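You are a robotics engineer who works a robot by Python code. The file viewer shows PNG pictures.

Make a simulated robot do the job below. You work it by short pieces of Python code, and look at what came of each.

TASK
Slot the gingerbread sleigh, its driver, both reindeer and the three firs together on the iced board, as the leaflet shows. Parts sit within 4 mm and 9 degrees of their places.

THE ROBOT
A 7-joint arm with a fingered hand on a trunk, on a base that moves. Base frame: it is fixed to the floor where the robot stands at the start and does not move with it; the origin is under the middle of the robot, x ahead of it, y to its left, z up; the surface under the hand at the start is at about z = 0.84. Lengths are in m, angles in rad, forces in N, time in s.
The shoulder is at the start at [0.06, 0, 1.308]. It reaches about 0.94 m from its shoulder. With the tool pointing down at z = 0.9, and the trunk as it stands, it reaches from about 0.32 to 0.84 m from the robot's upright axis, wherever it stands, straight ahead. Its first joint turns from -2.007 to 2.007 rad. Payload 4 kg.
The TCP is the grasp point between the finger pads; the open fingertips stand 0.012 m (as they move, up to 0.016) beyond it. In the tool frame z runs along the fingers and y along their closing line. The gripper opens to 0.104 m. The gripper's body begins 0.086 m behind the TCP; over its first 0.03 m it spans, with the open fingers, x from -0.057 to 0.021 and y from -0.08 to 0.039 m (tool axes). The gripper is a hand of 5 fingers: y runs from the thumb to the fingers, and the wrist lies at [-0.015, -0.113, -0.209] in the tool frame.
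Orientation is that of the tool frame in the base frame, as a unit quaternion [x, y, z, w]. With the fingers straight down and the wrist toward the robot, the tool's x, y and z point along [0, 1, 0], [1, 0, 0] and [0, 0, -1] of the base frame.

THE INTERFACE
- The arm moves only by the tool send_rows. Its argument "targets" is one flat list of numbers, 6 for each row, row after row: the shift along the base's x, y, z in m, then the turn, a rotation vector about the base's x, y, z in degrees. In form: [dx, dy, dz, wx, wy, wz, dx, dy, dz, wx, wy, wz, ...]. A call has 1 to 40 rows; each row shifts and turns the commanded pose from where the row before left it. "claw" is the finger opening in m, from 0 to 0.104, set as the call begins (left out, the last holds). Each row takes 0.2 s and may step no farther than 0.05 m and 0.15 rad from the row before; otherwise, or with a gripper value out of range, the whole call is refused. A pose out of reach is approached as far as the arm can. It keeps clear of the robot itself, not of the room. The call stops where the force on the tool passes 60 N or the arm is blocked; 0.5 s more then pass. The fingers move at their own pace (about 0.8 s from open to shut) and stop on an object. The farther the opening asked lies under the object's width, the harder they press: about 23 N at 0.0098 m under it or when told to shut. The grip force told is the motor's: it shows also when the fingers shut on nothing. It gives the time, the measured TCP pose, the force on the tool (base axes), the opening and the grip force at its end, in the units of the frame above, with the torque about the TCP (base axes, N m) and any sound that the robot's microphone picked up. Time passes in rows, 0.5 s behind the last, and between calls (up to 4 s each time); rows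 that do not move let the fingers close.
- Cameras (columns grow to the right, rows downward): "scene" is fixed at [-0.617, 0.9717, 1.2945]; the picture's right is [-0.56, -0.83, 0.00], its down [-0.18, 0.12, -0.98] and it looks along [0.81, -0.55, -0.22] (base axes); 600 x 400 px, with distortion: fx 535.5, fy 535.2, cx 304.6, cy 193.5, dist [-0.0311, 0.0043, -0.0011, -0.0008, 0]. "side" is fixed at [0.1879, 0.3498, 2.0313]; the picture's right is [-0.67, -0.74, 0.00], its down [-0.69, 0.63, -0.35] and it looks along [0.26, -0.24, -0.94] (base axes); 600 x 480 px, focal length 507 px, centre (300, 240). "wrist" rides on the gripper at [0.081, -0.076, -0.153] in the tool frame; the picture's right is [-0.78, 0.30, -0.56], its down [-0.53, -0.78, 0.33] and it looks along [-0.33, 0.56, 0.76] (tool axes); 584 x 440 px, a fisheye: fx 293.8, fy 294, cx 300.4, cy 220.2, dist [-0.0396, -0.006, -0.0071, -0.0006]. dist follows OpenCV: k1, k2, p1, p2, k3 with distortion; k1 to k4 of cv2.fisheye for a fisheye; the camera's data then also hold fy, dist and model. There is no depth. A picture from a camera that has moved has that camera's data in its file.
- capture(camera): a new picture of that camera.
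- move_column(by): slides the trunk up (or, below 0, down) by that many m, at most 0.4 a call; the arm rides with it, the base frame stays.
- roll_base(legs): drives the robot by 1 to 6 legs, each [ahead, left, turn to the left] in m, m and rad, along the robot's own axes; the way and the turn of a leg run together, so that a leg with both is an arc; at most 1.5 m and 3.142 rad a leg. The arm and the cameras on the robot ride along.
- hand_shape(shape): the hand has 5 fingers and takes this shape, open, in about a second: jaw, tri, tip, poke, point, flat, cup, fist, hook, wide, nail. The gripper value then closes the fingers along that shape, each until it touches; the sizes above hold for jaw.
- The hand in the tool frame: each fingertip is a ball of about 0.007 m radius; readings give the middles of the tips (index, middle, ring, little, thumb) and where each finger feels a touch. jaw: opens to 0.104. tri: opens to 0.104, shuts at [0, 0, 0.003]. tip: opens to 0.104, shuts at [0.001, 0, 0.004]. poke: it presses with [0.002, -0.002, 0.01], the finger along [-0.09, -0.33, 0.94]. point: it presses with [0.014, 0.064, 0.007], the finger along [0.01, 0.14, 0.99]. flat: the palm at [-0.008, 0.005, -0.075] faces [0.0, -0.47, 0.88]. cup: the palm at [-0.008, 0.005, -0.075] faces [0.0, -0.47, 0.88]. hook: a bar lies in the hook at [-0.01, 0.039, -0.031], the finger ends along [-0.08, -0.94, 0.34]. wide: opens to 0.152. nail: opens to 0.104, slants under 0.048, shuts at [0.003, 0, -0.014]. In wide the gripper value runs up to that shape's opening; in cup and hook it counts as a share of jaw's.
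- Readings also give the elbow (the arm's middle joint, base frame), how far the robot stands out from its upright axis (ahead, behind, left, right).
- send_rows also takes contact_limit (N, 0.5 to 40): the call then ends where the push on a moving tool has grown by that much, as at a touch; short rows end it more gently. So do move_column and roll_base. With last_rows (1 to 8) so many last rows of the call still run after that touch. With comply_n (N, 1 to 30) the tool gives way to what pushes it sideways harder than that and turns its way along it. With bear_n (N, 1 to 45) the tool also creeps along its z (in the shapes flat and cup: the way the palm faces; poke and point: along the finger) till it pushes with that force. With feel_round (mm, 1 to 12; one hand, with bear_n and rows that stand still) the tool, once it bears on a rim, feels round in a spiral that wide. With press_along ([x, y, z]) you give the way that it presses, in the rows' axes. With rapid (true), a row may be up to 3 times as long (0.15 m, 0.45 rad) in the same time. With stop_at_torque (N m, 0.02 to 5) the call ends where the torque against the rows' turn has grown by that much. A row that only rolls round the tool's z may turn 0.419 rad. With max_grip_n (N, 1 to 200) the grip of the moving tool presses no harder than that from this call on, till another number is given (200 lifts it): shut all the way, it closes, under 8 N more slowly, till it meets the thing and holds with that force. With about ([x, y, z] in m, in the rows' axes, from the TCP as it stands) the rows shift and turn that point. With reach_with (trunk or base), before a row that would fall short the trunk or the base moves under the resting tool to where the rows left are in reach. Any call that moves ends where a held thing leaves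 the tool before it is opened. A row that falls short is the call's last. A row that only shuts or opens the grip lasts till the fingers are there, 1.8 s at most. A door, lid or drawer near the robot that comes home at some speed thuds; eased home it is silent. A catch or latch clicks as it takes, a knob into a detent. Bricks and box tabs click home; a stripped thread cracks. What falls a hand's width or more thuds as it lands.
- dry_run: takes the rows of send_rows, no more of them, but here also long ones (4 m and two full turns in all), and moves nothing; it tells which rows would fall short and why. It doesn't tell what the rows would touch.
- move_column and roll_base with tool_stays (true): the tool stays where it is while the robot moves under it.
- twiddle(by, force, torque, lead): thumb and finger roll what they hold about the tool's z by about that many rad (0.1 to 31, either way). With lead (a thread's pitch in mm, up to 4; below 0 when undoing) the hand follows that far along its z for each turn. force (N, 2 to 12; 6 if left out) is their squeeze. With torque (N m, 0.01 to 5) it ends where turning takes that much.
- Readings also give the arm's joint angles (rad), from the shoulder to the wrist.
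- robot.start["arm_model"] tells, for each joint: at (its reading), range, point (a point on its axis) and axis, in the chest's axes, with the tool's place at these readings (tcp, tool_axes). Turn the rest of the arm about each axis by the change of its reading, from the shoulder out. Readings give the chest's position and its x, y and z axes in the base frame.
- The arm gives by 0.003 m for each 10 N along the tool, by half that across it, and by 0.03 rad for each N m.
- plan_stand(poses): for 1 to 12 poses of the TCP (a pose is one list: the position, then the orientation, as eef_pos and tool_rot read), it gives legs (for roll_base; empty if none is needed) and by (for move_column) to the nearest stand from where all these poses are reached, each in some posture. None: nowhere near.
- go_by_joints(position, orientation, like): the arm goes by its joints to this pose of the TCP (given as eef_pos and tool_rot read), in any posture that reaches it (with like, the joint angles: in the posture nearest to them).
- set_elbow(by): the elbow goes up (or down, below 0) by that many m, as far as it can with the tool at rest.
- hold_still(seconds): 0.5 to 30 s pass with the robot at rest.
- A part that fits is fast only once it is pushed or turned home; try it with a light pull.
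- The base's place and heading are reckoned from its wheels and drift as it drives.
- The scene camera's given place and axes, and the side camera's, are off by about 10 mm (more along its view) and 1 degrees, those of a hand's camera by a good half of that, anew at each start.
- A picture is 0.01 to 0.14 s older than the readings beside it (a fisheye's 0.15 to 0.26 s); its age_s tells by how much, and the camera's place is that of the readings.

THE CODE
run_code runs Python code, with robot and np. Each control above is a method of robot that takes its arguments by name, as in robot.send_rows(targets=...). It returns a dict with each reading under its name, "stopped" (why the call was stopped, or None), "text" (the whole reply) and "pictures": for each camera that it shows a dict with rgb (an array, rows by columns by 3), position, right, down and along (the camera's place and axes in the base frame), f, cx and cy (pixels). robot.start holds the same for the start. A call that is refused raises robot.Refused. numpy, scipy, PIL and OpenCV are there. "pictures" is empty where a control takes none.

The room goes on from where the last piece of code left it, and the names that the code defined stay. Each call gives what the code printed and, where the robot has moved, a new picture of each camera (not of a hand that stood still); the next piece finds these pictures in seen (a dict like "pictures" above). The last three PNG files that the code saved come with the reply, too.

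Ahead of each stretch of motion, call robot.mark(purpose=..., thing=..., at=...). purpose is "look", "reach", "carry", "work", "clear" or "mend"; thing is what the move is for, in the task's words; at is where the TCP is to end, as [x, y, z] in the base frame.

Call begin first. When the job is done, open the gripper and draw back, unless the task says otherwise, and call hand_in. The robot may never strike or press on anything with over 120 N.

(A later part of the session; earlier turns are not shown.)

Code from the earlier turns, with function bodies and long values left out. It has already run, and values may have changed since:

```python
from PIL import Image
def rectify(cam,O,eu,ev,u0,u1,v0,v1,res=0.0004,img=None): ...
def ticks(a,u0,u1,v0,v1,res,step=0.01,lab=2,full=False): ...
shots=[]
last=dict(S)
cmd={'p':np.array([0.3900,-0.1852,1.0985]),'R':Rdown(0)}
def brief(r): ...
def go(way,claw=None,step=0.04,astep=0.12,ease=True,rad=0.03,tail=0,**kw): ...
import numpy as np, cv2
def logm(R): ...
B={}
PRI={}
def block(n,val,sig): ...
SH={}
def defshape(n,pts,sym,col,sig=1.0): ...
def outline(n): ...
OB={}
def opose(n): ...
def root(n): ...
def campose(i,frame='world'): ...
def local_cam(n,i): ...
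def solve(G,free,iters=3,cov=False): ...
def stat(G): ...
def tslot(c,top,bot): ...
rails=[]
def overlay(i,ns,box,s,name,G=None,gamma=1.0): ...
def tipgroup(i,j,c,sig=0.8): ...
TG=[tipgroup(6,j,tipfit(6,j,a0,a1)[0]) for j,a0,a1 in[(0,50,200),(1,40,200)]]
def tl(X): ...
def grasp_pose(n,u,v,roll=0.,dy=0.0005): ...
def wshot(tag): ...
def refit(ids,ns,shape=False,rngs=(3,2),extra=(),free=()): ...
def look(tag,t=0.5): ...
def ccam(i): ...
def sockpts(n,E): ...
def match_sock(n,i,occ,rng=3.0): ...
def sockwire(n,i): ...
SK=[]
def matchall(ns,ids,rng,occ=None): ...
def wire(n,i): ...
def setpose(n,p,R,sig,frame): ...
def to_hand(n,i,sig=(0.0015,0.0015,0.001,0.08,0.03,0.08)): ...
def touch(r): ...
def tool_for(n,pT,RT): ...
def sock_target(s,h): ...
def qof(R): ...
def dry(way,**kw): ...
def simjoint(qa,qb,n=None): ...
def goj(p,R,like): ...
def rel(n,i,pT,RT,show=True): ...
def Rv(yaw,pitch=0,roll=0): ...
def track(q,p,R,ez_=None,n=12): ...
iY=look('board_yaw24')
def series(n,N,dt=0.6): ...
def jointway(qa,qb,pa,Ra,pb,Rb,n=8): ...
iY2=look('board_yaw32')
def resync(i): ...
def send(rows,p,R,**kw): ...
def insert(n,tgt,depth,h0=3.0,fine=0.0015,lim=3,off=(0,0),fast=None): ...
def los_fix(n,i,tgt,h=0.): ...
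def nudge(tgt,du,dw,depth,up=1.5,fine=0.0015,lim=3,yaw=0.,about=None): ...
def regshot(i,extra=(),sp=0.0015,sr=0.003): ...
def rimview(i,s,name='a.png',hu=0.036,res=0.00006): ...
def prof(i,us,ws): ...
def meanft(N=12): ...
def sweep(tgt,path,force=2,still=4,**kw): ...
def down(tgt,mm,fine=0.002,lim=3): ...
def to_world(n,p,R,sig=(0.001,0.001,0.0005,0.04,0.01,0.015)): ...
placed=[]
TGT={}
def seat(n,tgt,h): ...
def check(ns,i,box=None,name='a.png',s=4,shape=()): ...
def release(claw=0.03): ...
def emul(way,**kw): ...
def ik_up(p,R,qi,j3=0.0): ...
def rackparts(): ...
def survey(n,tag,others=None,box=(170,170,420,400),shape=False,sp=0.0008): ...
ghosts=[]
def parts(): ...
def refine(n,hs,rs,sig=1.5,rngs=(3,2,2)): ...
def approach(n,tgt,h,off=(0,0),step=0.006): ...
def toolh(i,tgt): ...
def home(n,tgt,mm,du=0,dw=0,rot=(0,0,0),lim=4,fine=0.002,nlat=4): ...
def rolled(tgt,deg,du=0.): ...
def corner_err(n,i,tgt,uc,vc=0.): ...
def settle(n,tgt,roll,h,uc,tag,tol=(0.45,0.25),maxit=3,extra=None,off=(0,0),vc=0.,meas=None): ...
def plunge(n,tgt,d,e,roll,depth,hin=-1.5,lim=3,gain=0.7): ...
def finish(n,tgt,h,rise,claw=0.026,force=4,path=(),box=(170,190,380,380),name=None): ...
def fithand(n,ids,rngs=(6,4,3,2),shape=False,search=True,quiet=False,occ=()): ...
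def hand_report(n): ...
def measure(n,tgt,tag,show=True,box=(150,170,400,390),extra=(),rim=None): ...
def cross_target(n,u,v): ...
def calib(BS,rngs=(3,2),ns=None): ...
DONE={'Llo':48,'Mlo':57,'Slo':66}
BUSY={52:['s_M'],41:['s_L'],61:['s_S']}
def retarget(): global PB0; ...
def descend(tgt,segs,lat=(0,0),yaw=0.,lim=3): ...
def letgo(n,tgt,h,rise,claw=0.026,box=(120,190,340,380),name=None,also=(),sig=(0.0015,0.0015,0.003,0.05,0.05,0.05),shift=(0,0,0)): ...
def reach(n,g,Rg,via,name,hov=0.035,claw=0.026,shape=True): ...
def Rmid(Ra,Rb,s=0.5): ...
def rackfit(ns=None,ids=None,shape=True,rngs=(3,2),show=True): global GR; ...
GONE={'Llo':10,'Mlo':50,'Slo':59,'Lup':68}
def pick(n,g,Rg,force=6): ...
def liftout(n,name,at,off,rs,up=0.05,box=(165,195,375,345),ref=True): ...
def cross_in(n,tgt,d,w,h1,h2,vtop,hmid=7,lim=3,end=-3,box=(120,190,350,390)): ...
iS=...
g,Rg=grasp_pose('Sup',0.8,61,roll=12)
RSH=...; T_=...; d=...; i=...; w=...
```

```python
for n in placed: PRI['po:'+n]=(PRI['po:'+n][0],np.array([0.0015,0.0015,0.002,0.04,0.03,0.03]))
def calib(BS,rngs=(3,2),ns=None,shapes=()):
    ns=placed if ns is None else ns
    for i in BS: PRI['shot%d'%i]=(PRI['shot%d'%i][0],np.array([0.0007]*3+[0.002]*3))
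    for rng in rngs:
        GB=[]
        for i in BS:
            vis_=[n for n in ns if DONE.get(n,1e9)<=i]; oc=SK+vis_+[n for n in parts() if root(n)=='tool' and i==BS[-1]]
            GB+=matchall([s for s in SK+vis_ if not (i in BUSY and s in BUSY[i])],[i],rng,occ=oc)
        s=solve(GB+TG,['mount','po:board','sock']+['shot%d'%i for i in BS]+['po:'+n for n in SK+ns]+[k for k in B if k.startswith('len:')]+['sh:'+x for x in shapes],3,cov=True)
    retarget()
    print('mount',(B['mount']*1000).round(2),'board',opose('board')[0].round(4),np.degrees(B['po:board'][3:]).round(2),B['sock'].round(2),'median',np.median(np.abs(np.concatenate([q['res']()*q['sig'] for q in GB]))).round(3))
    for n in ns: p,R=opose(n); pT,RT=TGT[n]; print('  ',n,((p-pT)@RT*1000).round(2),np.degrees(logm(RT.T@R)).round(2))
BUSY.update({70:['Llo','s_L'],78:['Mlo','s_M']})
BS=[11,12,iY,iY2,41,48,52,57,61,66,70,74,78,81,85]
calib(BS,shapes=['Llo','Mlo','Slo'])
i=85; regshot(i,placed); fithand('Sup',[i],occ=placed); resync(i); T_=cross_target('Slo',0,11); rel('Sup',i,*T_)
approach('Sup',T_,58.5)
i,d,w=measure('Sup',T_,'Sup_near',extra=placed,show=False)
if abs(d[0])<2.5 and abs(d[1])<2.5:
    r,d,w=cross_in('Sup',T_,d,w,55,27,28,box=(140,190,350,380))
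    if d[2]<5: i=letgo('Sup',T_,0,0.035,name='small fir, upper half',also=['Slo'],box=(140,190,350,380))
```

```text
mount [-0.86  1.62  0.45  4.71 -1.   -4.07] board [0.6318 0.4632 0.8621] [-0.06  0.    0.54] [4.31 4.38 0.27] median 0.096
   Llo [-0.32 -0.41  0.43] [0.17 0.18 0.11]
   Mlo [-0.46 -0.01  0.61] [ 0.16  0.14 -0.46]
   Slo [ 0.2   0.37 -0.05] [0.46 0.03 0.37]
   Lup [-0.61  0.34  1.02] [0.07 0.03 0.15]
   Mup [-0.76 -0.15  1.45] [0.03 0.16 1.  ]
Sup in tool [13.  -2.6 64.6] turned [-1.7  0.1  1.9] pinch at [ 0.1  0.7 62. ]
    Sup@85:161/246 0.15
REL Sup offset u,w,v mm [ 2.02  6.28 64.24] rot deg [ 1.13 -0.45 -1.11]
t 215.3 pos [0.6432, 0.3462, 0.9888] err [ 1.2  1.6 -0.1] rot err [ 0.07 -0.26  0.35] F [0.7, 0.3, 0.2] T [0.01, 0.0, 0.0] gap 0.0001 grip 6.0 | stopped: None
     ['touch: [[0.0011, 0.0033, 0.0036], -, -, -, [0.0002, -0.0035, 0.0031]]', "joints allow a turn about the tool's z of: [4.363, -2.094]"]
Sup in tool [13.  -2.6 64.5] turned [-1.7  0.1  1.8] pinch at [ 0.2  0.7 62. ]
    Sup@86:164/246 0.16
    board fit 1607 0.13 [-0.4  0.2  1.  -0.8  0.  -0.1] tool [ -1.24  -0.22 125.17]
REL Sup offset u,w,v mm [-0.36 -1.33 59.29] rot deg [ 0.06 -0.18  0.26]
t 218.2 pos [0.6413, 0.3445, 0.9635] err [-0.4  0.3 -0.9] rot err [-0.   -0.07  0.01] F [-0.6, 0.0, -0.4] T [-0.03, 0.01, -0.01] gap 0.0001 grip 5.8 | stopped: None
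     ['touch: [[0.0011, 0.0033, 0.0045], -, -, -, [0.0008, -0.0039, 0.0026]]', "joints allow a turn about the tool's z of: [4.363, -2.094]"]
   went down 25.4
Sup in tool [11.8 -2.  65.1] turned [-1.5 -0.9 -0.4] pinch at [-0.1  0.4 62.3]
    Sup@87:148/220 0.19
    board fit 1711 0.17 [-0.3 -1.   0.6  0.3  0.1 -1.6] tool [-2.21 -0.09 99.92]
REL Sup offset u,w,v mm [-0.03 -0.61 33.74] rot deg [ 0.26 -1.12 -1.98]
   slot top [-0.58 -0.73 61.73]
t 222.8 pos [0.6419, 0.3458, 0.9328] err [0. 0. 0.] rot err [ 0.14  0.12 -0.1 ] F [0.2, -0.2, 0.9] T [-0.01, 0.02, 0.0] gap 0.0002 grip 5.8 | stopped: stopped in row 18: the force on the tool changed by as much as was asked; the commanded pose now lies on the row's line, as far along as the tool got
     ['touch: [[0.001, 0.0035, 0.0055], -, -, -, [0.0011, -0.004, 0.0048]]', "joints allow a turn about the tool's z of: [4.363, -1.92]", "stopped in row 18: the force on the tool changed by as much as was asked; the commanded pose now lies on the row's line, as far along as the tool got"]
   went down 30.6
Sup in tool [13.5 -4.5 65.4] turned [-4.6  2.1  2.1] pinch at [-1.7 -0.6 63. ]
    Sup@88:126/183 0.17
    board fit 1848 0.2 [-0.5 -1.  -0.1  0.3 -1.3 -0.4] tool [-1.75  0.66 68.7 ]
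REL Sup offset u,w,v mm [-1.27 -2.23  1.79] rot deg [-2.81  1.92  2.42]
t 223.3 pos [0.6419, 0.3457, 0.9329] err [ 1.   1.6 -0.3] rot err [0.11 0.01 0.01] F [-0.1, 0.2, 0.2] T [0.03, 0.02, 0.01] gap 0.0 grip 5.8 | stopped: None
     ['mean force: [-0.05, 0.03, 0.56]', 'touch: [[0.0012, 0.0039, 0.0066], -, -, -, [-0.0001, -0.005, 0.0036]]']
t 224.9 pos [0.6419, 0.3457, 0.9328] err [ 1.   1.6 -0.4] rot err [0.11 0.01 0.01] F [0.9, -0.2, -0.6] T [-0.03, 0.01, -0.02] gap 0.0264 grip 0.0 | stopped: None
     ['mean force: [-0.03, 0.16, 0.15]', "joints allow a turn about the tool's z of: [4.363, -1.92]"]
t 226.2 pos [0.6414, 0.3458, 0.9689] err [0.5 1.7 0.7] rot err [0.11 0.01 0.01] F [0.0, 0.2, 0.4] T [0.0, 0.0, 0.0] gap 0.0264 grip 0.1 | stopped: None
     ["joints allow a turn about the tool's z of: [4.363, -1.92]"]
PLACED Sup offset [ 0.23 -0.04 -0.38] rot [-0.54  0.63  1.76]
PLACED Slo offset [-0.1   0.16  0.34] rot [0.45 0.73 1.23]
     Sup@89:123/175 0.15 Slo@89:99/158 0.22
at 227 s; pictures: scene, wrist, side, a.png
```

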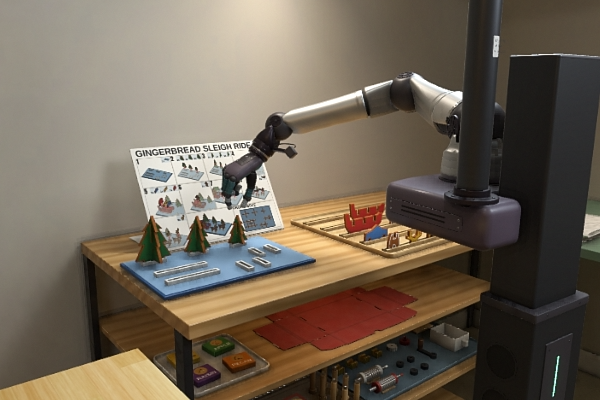

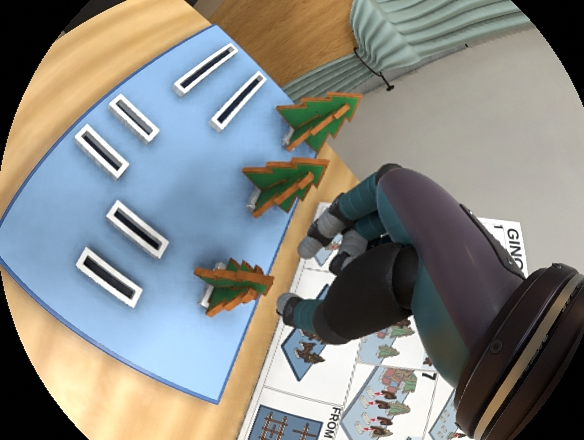

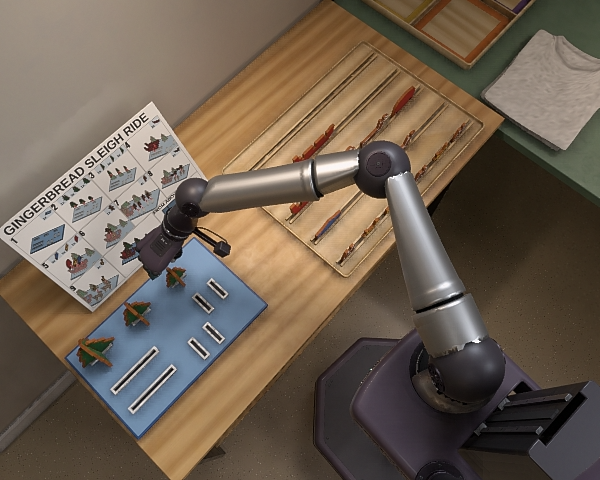

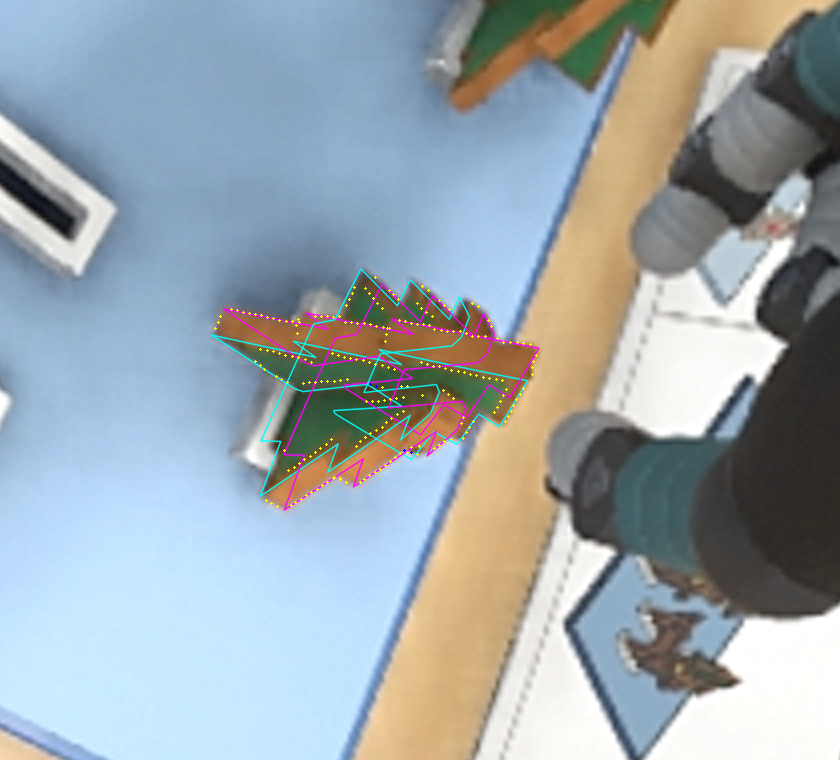

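```python
for i,s in enumerate(shots):
    if s['cam']=='wrist':
        if i<20 or i>50: print(i,s.get('tag'),np.round(s['read']['eef_pos'],3),end=' | ')
    else: print(i,s['cam'],s.get('tag'),end=' | ')
print()
for n in OB:
    p,R=opose(n); print(n,OB[n]['shape'],OB[n]['frame'],p.round(4),round(np.degrees(np.arctan2(R[1,1],R[0,1])),1),end=' | ')
print(); print(placed,DONE,GONE,BS,RSH,ghosts)
r=robot.capture(camera='side'); a=r['pictures']['side']['rgb']; Image.fromarray(cv2.resize(a,None,fx=2,fy=2,interpolation=cv2.INTER_CUBIC)).save('a.png')
r=robot.capture(camera='scene'); a=r['pictures']['scene']['rgb']; Image.fromarray(cv2.resize(a,None,fx=2,fy=2,interpolation=cv2.INTER_CUBIC)).save('b.png')
Image.fromarray(cv2.resize(shots[89]['rgb'],None,fx=2,fy=2,interpolation=cv2.INTER_CUBIC)).save('c.png')
```

```text
0 start [ 0.37  -0.276  1.098] | 1 start_tri [ 0.37  -0.276  1.098] | 2 after_roll [ 0.39  -0.186  1.097] | 3 after_col [ 0.39  -0.185  1.098] | 4 in0 [ 0.507 -0.124  1.063] | 5 in1 [ 0.624 -0.061  1.028] | 6 in2 [ 0.744 -0.001  0.993] | 7 Llo_above [ 0.757 -0.004  0.924] | 8 Llo_above2 [ 0.757 -0.004  0.924] | 9 Llo_above3 [ 0.757 -0.004  0.924] | 10 Llo_grip [ 0.754 -0.007  0.895] | 11 carry1 [0.661 0.28  0.988] | 12 carry2 [0.642 0.447 0.972] | 13 rest [0.642 0.447 0.972] | 14 rest [0.642 0.447 0.972] | 15 rest [0.642 0.447 0.972] | 16 rest [0.642 0.447 0.972] | 17 rest [0.642 0.447 0.972] | 18 rest [0.642 0.447 0.972] | 19 rest [0.642 0.447 0.972] | 51 Mlo_up [ 0.683 -0.243  1.003] | 52 Mlo_hover [0.634 0.457 0.922] | 53 Mlo_near [0.635 0.458 0.91 ] | 54 Mlo_in [0.635 0.456 0.906] | 55 Mlo_in [0.635 0.459 0.906] | 56 Mlo_in [0.636 0.458 0.904] | 57 Mlo_done [0.636 0.458 0.966] | 58 Slo_above [ 0.51  -0.127  0.926] | 59 Slo_grip [ 0.51  -0.128  0.879] | 60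 Slo_up [ 0.514 -0.078  0.972] | 61 Slo_hover [0.644 0.344 0.912] | 62 Slo_near [0.642 0.341 0.901] | 63 Slo_near [0.642 0.343 0.899] | 64 Slo_near [0.642 0.344 0.899] | 65 Slo_in [0.642 0.342 0.888] | 66 Slo_done [0.642 0.343 0.944] | 67 Lup_above [ 0.765 -0.114  0.978] | 68 Lup_grip [ 0.765 -0.115  0.943] | 69 Lup_up [ 0.76  -0.088  1.055] | 70 Lup_hover [0.622 0.582 1.063] | 71 Lup_near [0.619 0.585 1.056] | 72 Lup_mid [0.62  0.584 1.016] | 73 Lup_in [0.62  0.586 0.968] | 74 Lup_done [0.62  0.584 1.003] | 75 Mup_above [0.669 0.004 0.96 ] | 76 Mup_grip [0.668 0.005 0.929] | 77 Mup_up [0.663 0.044 1.028] | 78 Mup_hover [0.63  0.467 1.03 ] | 79 Mup_mid [0.629 0.465 0.992] | 80 Mup_in [0.63  0.467 0.95 ] | 81 Mup_done [0.631 0.466 0.985] | 82 Sup_above [ 0.541 -0.427  0.946] | 83 Sup_grip [ 0.538 -0.426  0.911] | 84 Sup_up [ 0.537 -0.384  1.01 ] | 85 Sup_hover [0.644 0.35  0.994] | 86 Sup_near [0.642 0.344 0.989] | 87 Sup_mid [0.641 0.344 0.963] | 88 Sup_in [0.642 0.346 0.933] | 89 Sup_done [0.642 0.346 0.969] | 
rack none world [0.4141 0.0275 0.846 ] 5.6 | Llo Llo board [0.6207 0.5831 0.8542] 5.3 | Lup Lup board [0.62   0.5827 0.8657] 95.3 | Mup Mup board [0.631  0.4633 0.8661] 96.1 | sideB side rack [ 0.6819 -0.1409  0.8457] 5.7 | Mlo Mlo board [0.6317 0.4637 0.8542] 4.7 | sideA side rack [ 0.5872 -0.0463  0.8458] 5.6 | man man rack [ 0.6005 -0.1845  0.8457] 5.6 | bodyA body rack [ 0.6107 -0.29    0.8456] 5.6 | blue blue rack [ 0.4995 -0.021   0.8459] 5.7 | Slo Slo board [0.6425 0.3439 0.8539] 6.4 | leg2 leg rack [ 0.5173 -0.2076  0.8458] 5.6 | bodyB body rack [ 0.5271 -0.3081  0.8457] 5.6 | Sup Sup board [0.6429 0.3435 0.8641] 96.9 | leg1 leg rack [ 0.4123 -0.0058  0.846 ] 5.6 | leg3 leg rack [ 0.4404 -0.2945  0.8458] 5.6 | leg4 leg rack [ 0.4569 -0.4647  0.8458] 5.6 |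 rail0f rail rack [ 0.4274 -0.2354  0.8459] 5.6 | rail0b rail rack [ 0.4417 -0.2341  0.8459] 5.6 | rail1f rail rack [ 0.512  -0.2272  0.8458] 5.6 | rail1b rail rack [ 0.5263 -0.2258  0.8458] 5.6 | rail2f rail rack [ 0.5966 -0.219   0.8457] 5.6 | rail2b rail rack [ 0.6109 -0.2176  0.8457] 5.6 | rail3f rail rack [ 0.6812 -0.2108  0.8456] 5.6 | rail3b rail rack [ 0.6955 -0.2094  0.8456] 5.6 | rail4f rail rack [ 0.7658 -0.2025  0.8455] 5.6 | rail4b rail rack [ 0.7801 -0.2011  0.8455] 5.6 | board none world [0.6318 0.4632 0.8621] 5.1 | s_L skL board [0.621  0.5832 0.8621] 5.1 | s_M skM board [0.6318 0.4632 0.8621] 5.1 | s_S skS board [0.6425 0.3432 0.8621] 5.1 | s_far skside board [0.5337 0.5452 0.8622] 5.1 | s_near skside board [0.4737 0.5399 0.8622] 5.1 | s_d1a skleg board [0.4754 0.408  0.8622] 95.1 | s_d1b skleg board [0.4797 0.3599 0.8622] 95.1 | s_d2a skleg board [0.5526 0.3342 0.8621] 95.1 | s_d2b skleg board [0.5569 0.2861 0.8621] 95.1 | Mlo_r Mlo rack [ 0.6955 -0.2861  0.8455] 5.4 | Slo_r Slo rack [ 0.5085 -0.1249  0.8458] 5.6 | Lup_r Lup rack [ 0.7648 -0.1152  0.8455] 5.5 | Mup_r Mup rack [0.6672 0.0041 0.8457] 5.4 | Sup_r Sup rack [ 0.5385 -0.4255  0.8457] 5.5 | 
['Llo', 'Mlo', 'Slo', 'Lup', 'Mup', 'Sup'] {'Llo': 48, 'Mlo': 57, 'Slo': 66, 'Lup': 74, 'Mup': 81, 'Sup': 89} {'Llo': 10, 'Mlo': 50, 'Slo': 59, 'Lup': 68, 'Mup': 76, 'Sup': 83} [11, 12, 30, 40, 41, 48, 52, 57, 61, 66, 70, 74, 78, 81, 85] [0, 3, 4, 5, 6, 9, 49, 51, 58, 60, 67, 69, 75, 77, 82, 84] ['Mlo_r', 'Mlo_51', 'Slo_r', 'Slo_60', 'Lup_r', 'Lup_69', 'Mup_r', 'Mup_77', 'Sup_r', 'Sup_84']
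at 227 s; pictures: a.png, b.png, c.png
```

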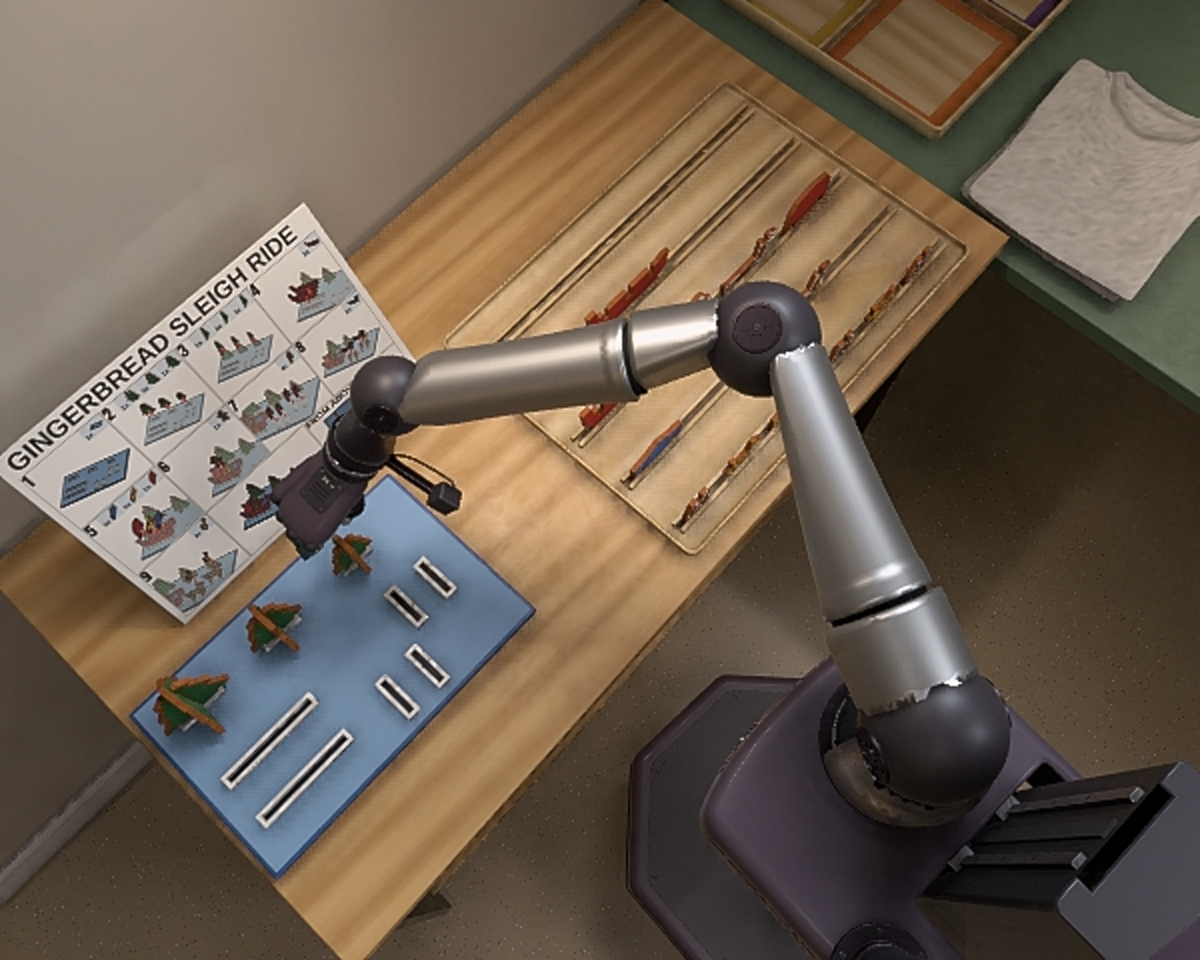

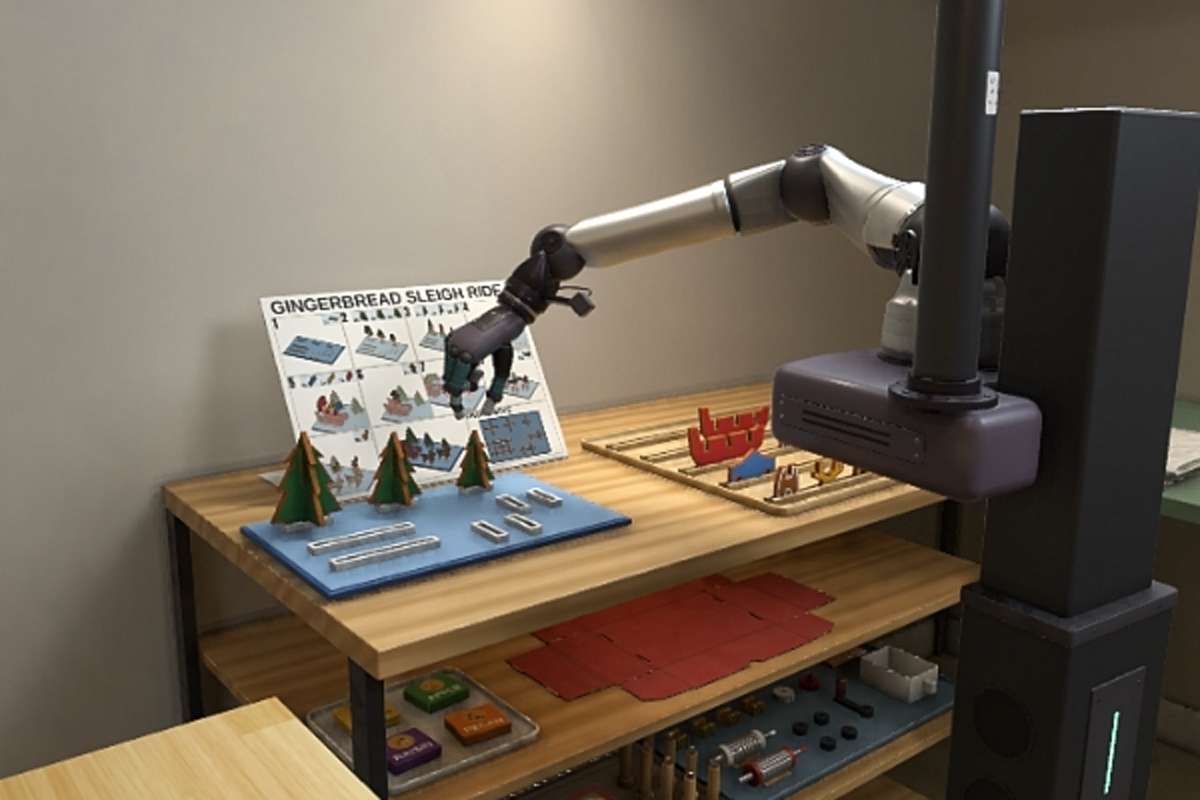

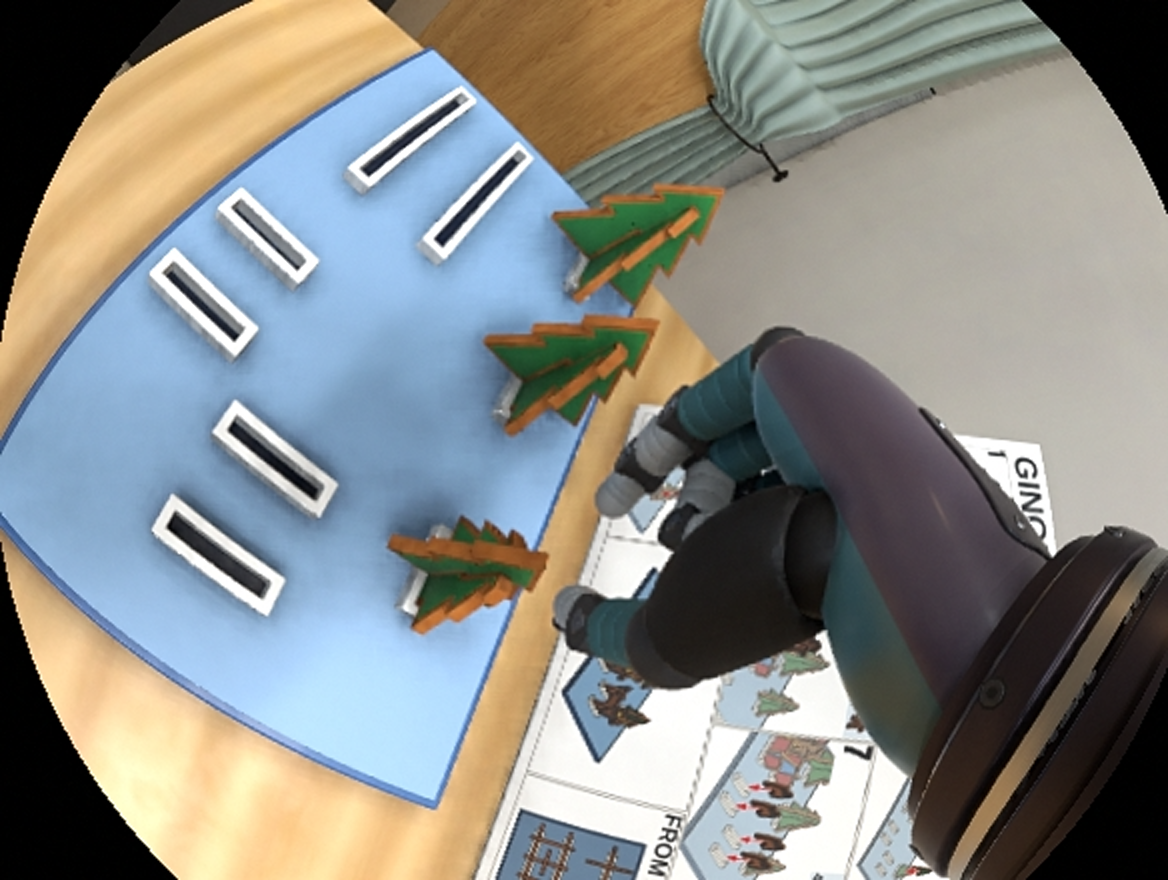

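```python
print(B['sh:side'].reshape(-1,2).round(1).tolist(), SH['side'], B['T'],B['ice'],B['bias'],B['sock'],{k:B[k] for k in B if k.startswith('len:')})
ims=[]
for i in (9,58,60,67,75,77):
    for n in ('sideB','sideA'):
        p,R=opose(n); c,_=local_cam(n,i); sg=-1 if c[1]<0 else 1
        a=rectify(ccam(i),p+R[:,1]*sg*0.00335,R[:,0],R[:,2],-0.085,0.085,-0.005,0.08,0.0003)
        a=np.ascontiguousarray((255*(a/255.)**0.7).astype(np.uint8)); Pq=outline('side')
        cv2.polylines(a,[np.round(np.c_[(Pq[:,0]+85)/0.3,(80-Pq[:,1])/0.3]*16).astype(np.int32)],True,(0,255,255),1,cv2.LINE_AA,4)
        cv2.putText(a,'%s %d %s'%(n,i,c.round(0)),(5,15),0,0.5,(255,255,255),1); ims.append(a)
Image.fromarray(np.vstack([np.hstack(ims[k:k+2]) for k in range(0,6,2)])).save('a.png')
Image.fromarray(np.vstack([np.hstack(ims[k:k+2]) for k in range(6,12,2)])).save('b.png')
```

```text
[[-60.4, -0.0], [60.7, -0.0], [59.7, 11.4], [75.4, 23.2], [79.8, 50.1], [66.8, 53.4], [59.1, 47.7], [50.9, 46.9], [50.4, 44.4], [50.7, 29.1], [38.5, 28.8], [39.4, 44.1], [40.6, 47.3], [5.9, 47.7], [5.4, 44.0], [5.4, 28.9], [-6.0, 28.7], [-6.4, 44.0], [-4.5, 47.4], [-39.3, 47.6], [-40.2, 44.8], [-37.5, 29.3], [-52.2, 28.5], [-49.1, 45.9], [-51.0, 47.4], [-60.2, 47.2], [-64.1, 69.7], [-79.2, 70.0], [-72.6, 26.8], [-58.8, 11.8]] {'sym': 0, 'col': 'red', 'axis': array([False, False, False, False, False, False, False, False, False, False, False, False, False, False, False, False, False, False, False, False, False, False, False, False, False, False, False, False, False, False])} [6.72652242] [2.37584989 0.19673514 2.5        0.5       ] [0.16337467] [4.31083245 4.38398913 0.2679636 ] {'len:skL': array([26.91702227]), 'len:skM': array([22.16772804]), 'len:skS': array([18.089788]), 'len:skside': array([61.04705567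]), 'len:skleg': array([24.88966902])}
at 227 s; pictures: a.png, b.png
```

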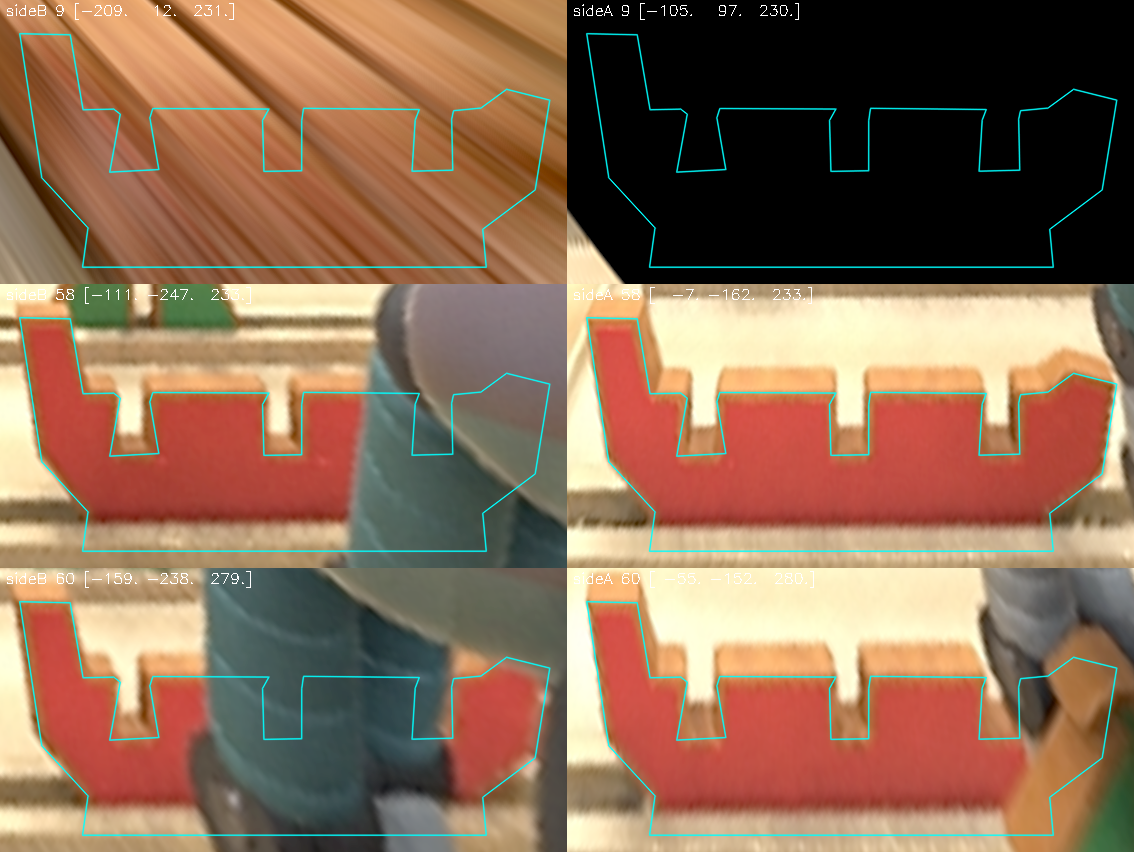

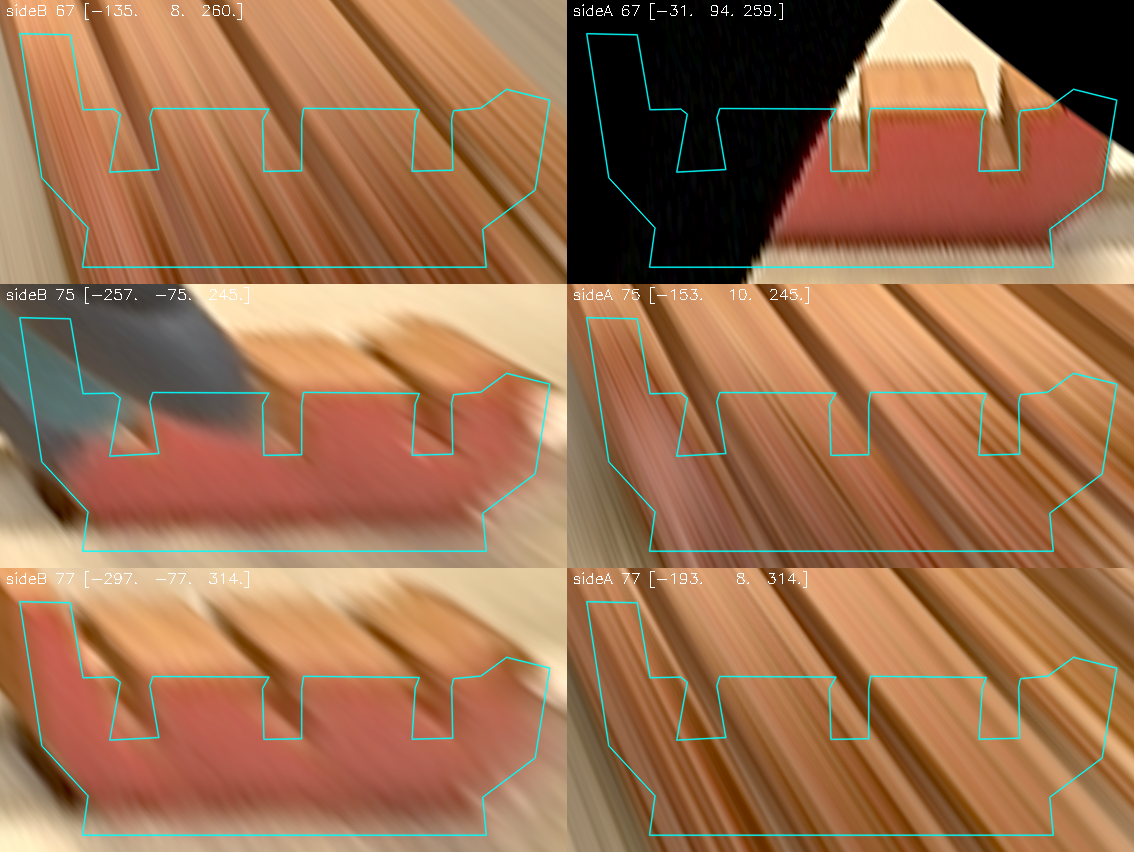

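```python
def face(n,i,u0,u1,v0,v1,res=0.15,poly=True,g=0.8,off=0.):
    p,R=opose(n); c,_=local_cam(n,i); sg=-1 if c[1]<0 else 1
    cam=dict(shots[i]); pc,Rc=campose(i,root(n)); cam['position']=pc; cam['right'],cam['down'],cam['along']=Rc.T
    a=rectify(cam,p+R[:,1]*sg*(0.00335+off/1000),R[:,0],R[:,2],u0/1000,u1/1000,v0/1000,v1/1000,res/1000)
    a=np.ascontiguousarray((255*(a/255.)**g).astype(np.uint8)); a=ticks(a,u0/1000,u1/1000,v0/1000,v1/1000,res/1000,0.005,2)
    if poly:
        Pq=outline(OB[n]['shape']); cv2.polylines(a,[np.round(np.c_[(Pq[:,0]-u0)/res,(v1-Pq[:,1])/res]*16).astype(np.int32)],True,(0,255,255),1,cv2.LINE_AA,4)
    cv2.putText(a,'%s %d %s'%(n,i,c.round(0)),(35,35),0,0.5,(0,0,255),1); return a
Image.fromarray(np.vstack([face('sideA',58,-88,88,-3,80,poly=False),face('sideA',60,-88,88,-3,80,poly=False)])).save('a.png')
Image.fromarray(cv2.resize(shots[58]['rgb'],None,fx=2.2,fy=2.2,interpolation=cv2.INTER_CUBIC)).save('b.png')
Image.fromarray(cv2.resize(shots[84]['rgb'],None,fx=2.2,fy=2.2,interpolation=cv2.INTER_CUBIC)).save('c.png')
```

```text
at 227 s; pictures: a.png, b.png, c.png
```

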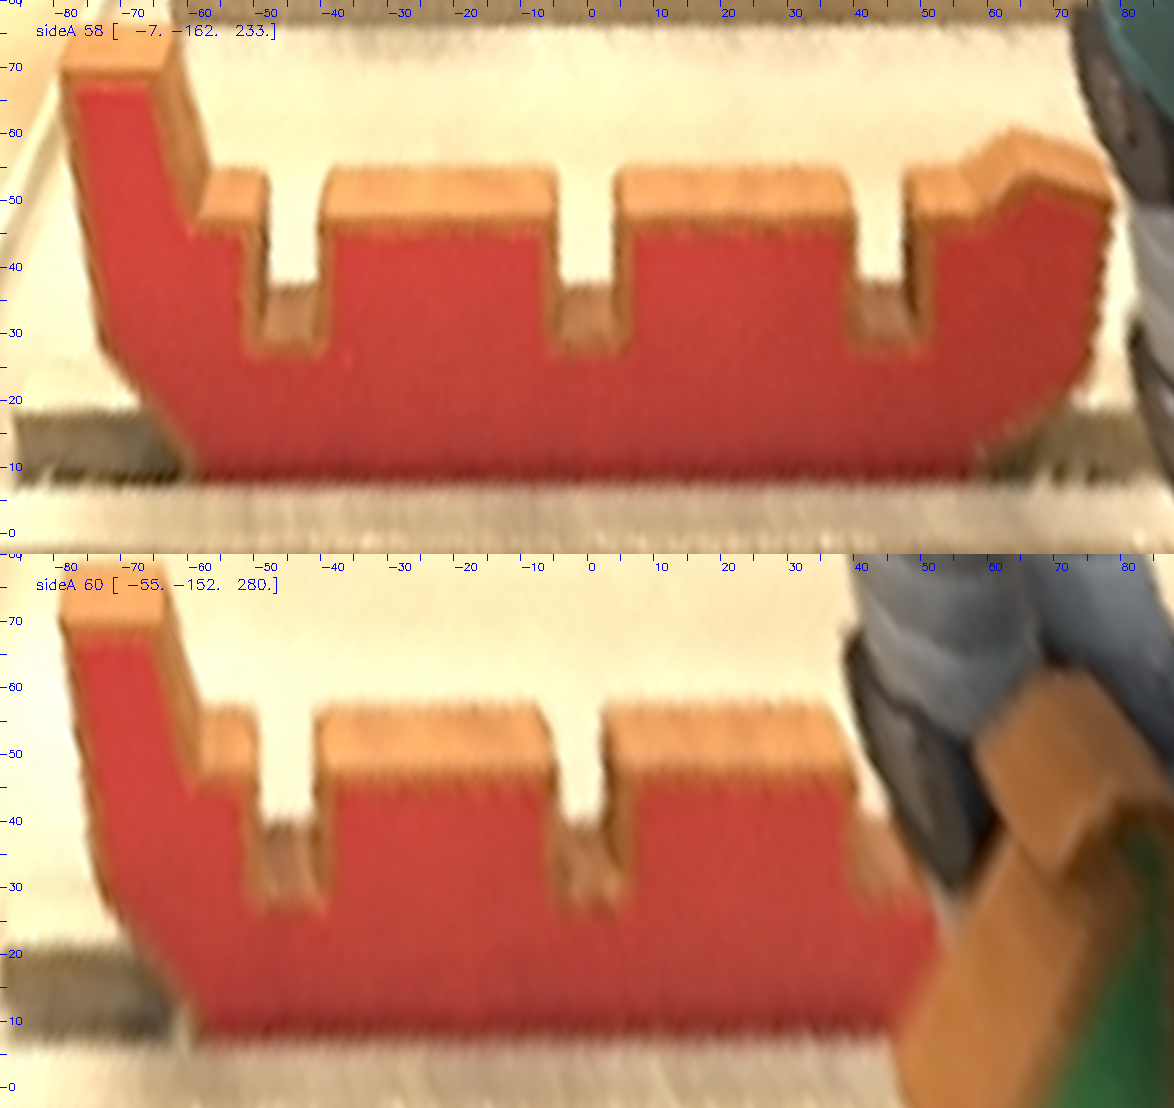

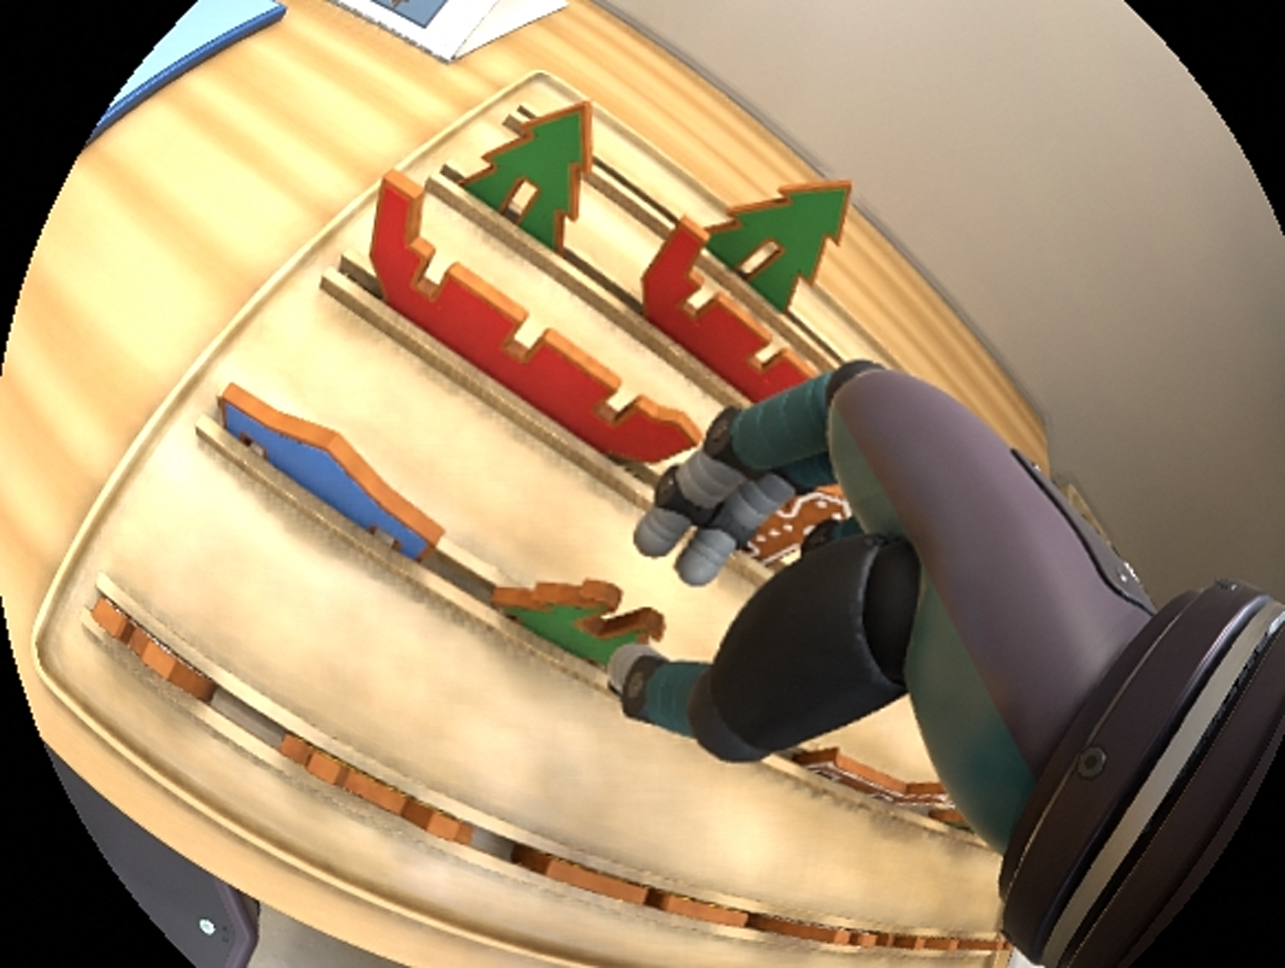

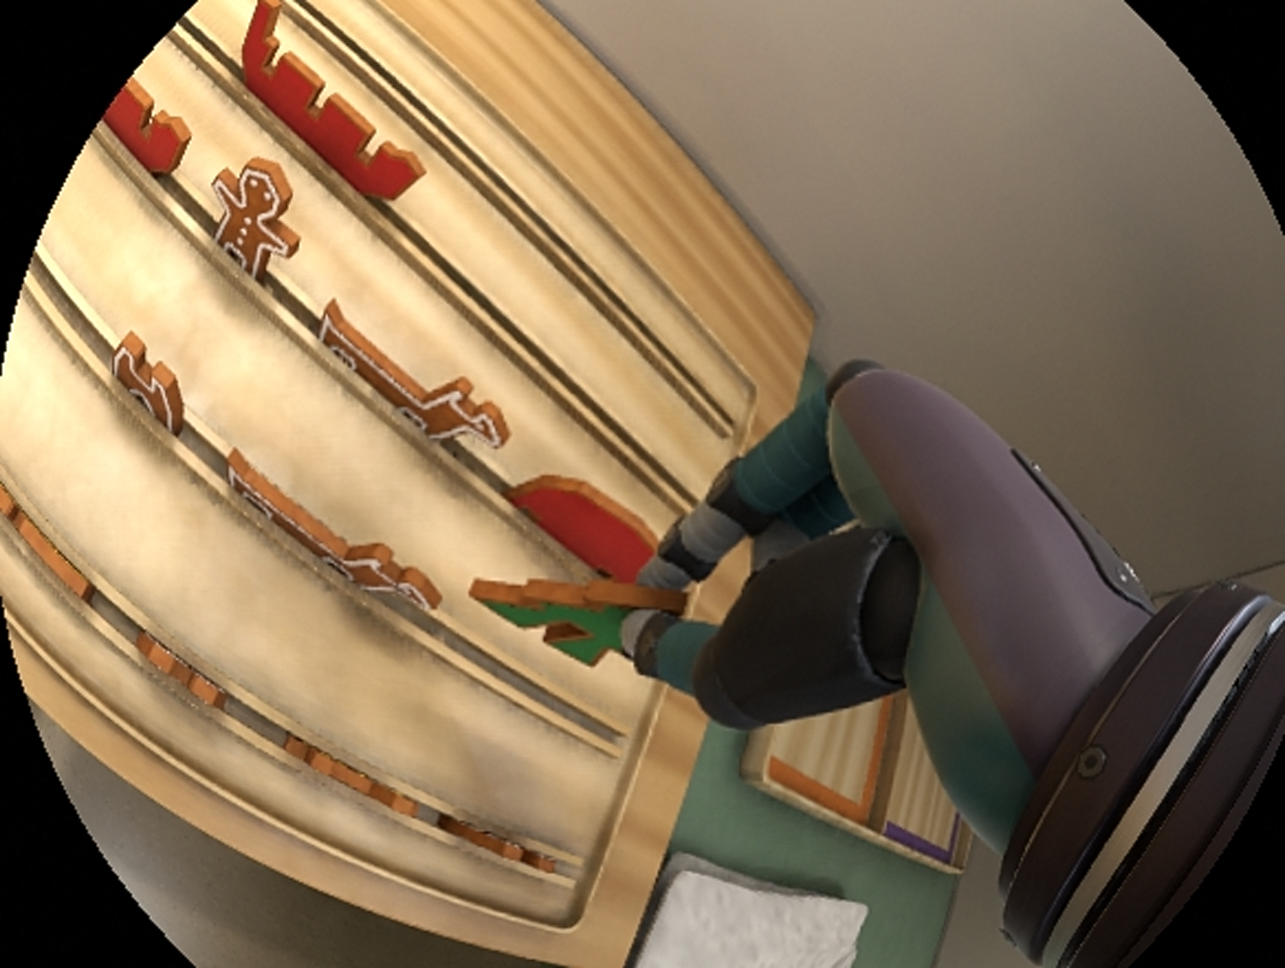

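```python
s=open('vis.py').read()
s=s.replace("full=col in('red','blue','yellow')","full=False")
s=s.replace("I=B['ice']; ins=","I=icev(n); ins=")
s=s.replace("np.where(K[ins]==1,B['ice'][0],B['ice'][2])","np.where(K[ins]==1,icev(n)[0],icev(n)[2])")
s=s.replace("'T','ice','bias'","'T','ice','ice:'+col,'bias'")
s=s.replace("def lpts(n,E):","def icev(n): return B.get('ice:'+SH[OB[n]['shape']]['col'],B['ice'])\ndef lpts(n,E):")
open('vis.py','w').write(s); exec(s)
for c in('red','blue','yellow'): block('ice:'+c,[2.0,0.2,2.5,0.5],[0.5,0.1,1e-3,1e-3])
block('ice:brown',[2.0,0.2,2.5,0.5],[1e-3,1e-3,0.7,0.3])
side=[(-60,0),(60,0),(60,10),(76,22),(80,50),(66,54),(59,47.5)]+tslot(45,47.5,29)+tslot(0,47.5,29)+tslot(-45,47.5,29)+[(-59,47.5),(-64,69.5),(-79.5,69.5),(-74,26),(-60,10)]
defshape('side',side,0,'red',1.0)
sg=PRI['sh:side'][1].reshape(-1,2); sg[7:25,0]=0.3; sg[:2,0]=0.3; sg[2,0]=sg[-1,0]=0.3
for rng in(3,2,2):
    G=[]
    for i in RSH:
        gh=[m for m in ghosts if m.endswith('_r') and m in OB and GONE.get(m[:-2],1e9)>i]
        G+=matchall(['sideA','sideB','blue']+gh,[i],rng,occ=rackparts()+gh+rails)
    solve(G,['po:rack']+['shot%d'%i for i in RSH]+['po:sideA','po:sideB','po:blue','sh:side','sh:blue','ice:red','ice:blue']+['po:'+m for m in ghosts if m.endswith('_r') and m in OB],3)
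print(stat([q for q in G if q['n'] in('sideA','sideB','blue')])); print(B['sh:side'].reshape(-1,2).round(1).tolist()); print(B['sh:blue'].reshape(-1,2).round(1).tolist(),B['ice:red'],B['ice:blue'])
for n in('sideA','sideB','blue'): print(n,opose(n)[0].round(4),np.degrees(B['po:'+n][3:]).round(2))
overlay(58,['sideA','sideB','blue'],(85,60,385,280),4,'a.png',G)
Image.fromarray(np.vstack([face('sideA',58,-88,88,-3,80),face('sideB',84,-88,88,-3,80)])).save('b.png')
```

```text
sideA@0:119/156 0.22 sideB@0:110/156 0.29 blue@0:65/83 0.11 sideA@3:129/173 0.21 sideB@3:108/164 0.27 blue@3:74/93 0.15 sideA@4:161/209 0.26 sideB@4:92/131 0.22 blue@4:85/108 0.10 sideA@5:84/176 0.34 sideB@5:96/120 0.20 blue@5:54/99 0.16 sideA@6:45/81 0.38 sideB@6:81/166 0.24 sideB@9:90/194 0.32 sideA@49:15/34 0.24 sideB@49:259/357 0.22 sideA@51:68/139 0.27 sideB@51:209/273 0.20 sideA@58:243/361 0.36 sideB@58:120/201 0.52 blue@58:179/209 0.11 sideA@60:174/229 0.37 sideB@60:60/92 0.39 blue@60:132/165 0.08 sideA@67:68/95 0.35 sideB@67:112/222 0.18 sideA@69:119/185 0.26 sideB@69:78/161 0.15 sideA@75:107/227 0.19 sideB@75:49/164 0.27 blue@75:8/27 0.37 sideA@77:84/169 0.17 sideB@77:70/164 0.19 blue@77:21/79 0.43 sideB@82:69/89 0.45 sideA@84:54/64 0.26 sideB@84:167/228 0.36
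[[-60.4, -0.0], [60.0, 0.0], [59.9, 10.7], [76.0, 22.5], [79.8, 50.2], [66.6, 54.3], [58.6, 48.4], [51.0, 47.8], [49.6, 46.0], [49.9, 29.9], [40.2, 29.8], [40.7, 46.3], [39.3, 48.2], [6.0, 48.4], [4.5, 47.1], [5.0, 29.8], [-5.0, 29.7], [-4.6, 46.9], [-5.9, 48.3], [-39.0, 48.3], [-40.6, 46.9], [-40.2, 29.8], [-50.0, 30.0], [-49.6, 46.8], [-51.0, 47.9], [-59.2, 48.1], [-64.6, 70.2], [-79.6, 70.3], [-73.4, 27.1], [-59.9, 10.7]]
[[24.0, 0.0], [25.7, 1.6], [24.7, 14.9], [34.6, 14.2], [33.9, 2.1], [36.0, 0.0], [44.5, 0.0], [45.7, 32.3], [23.0, 36.7], [-0.0, 50.3]] [1.35179056 0.24144947 2.5        0.5       ] [1.65426536 0.16982958 2.5        0.5       ]
sideA [ 0.587  -0.0465  0.8455] [0.09 0.02 0.06]
sideB [ 0.6819 -0.1412  0.8456] [-0.06  0.03  0.14]
blue [ 0.4988 -0.0212  0.8455] [ 0.25 -0.05  0.09]
at 227 s; pictures: a.png, b.png
```

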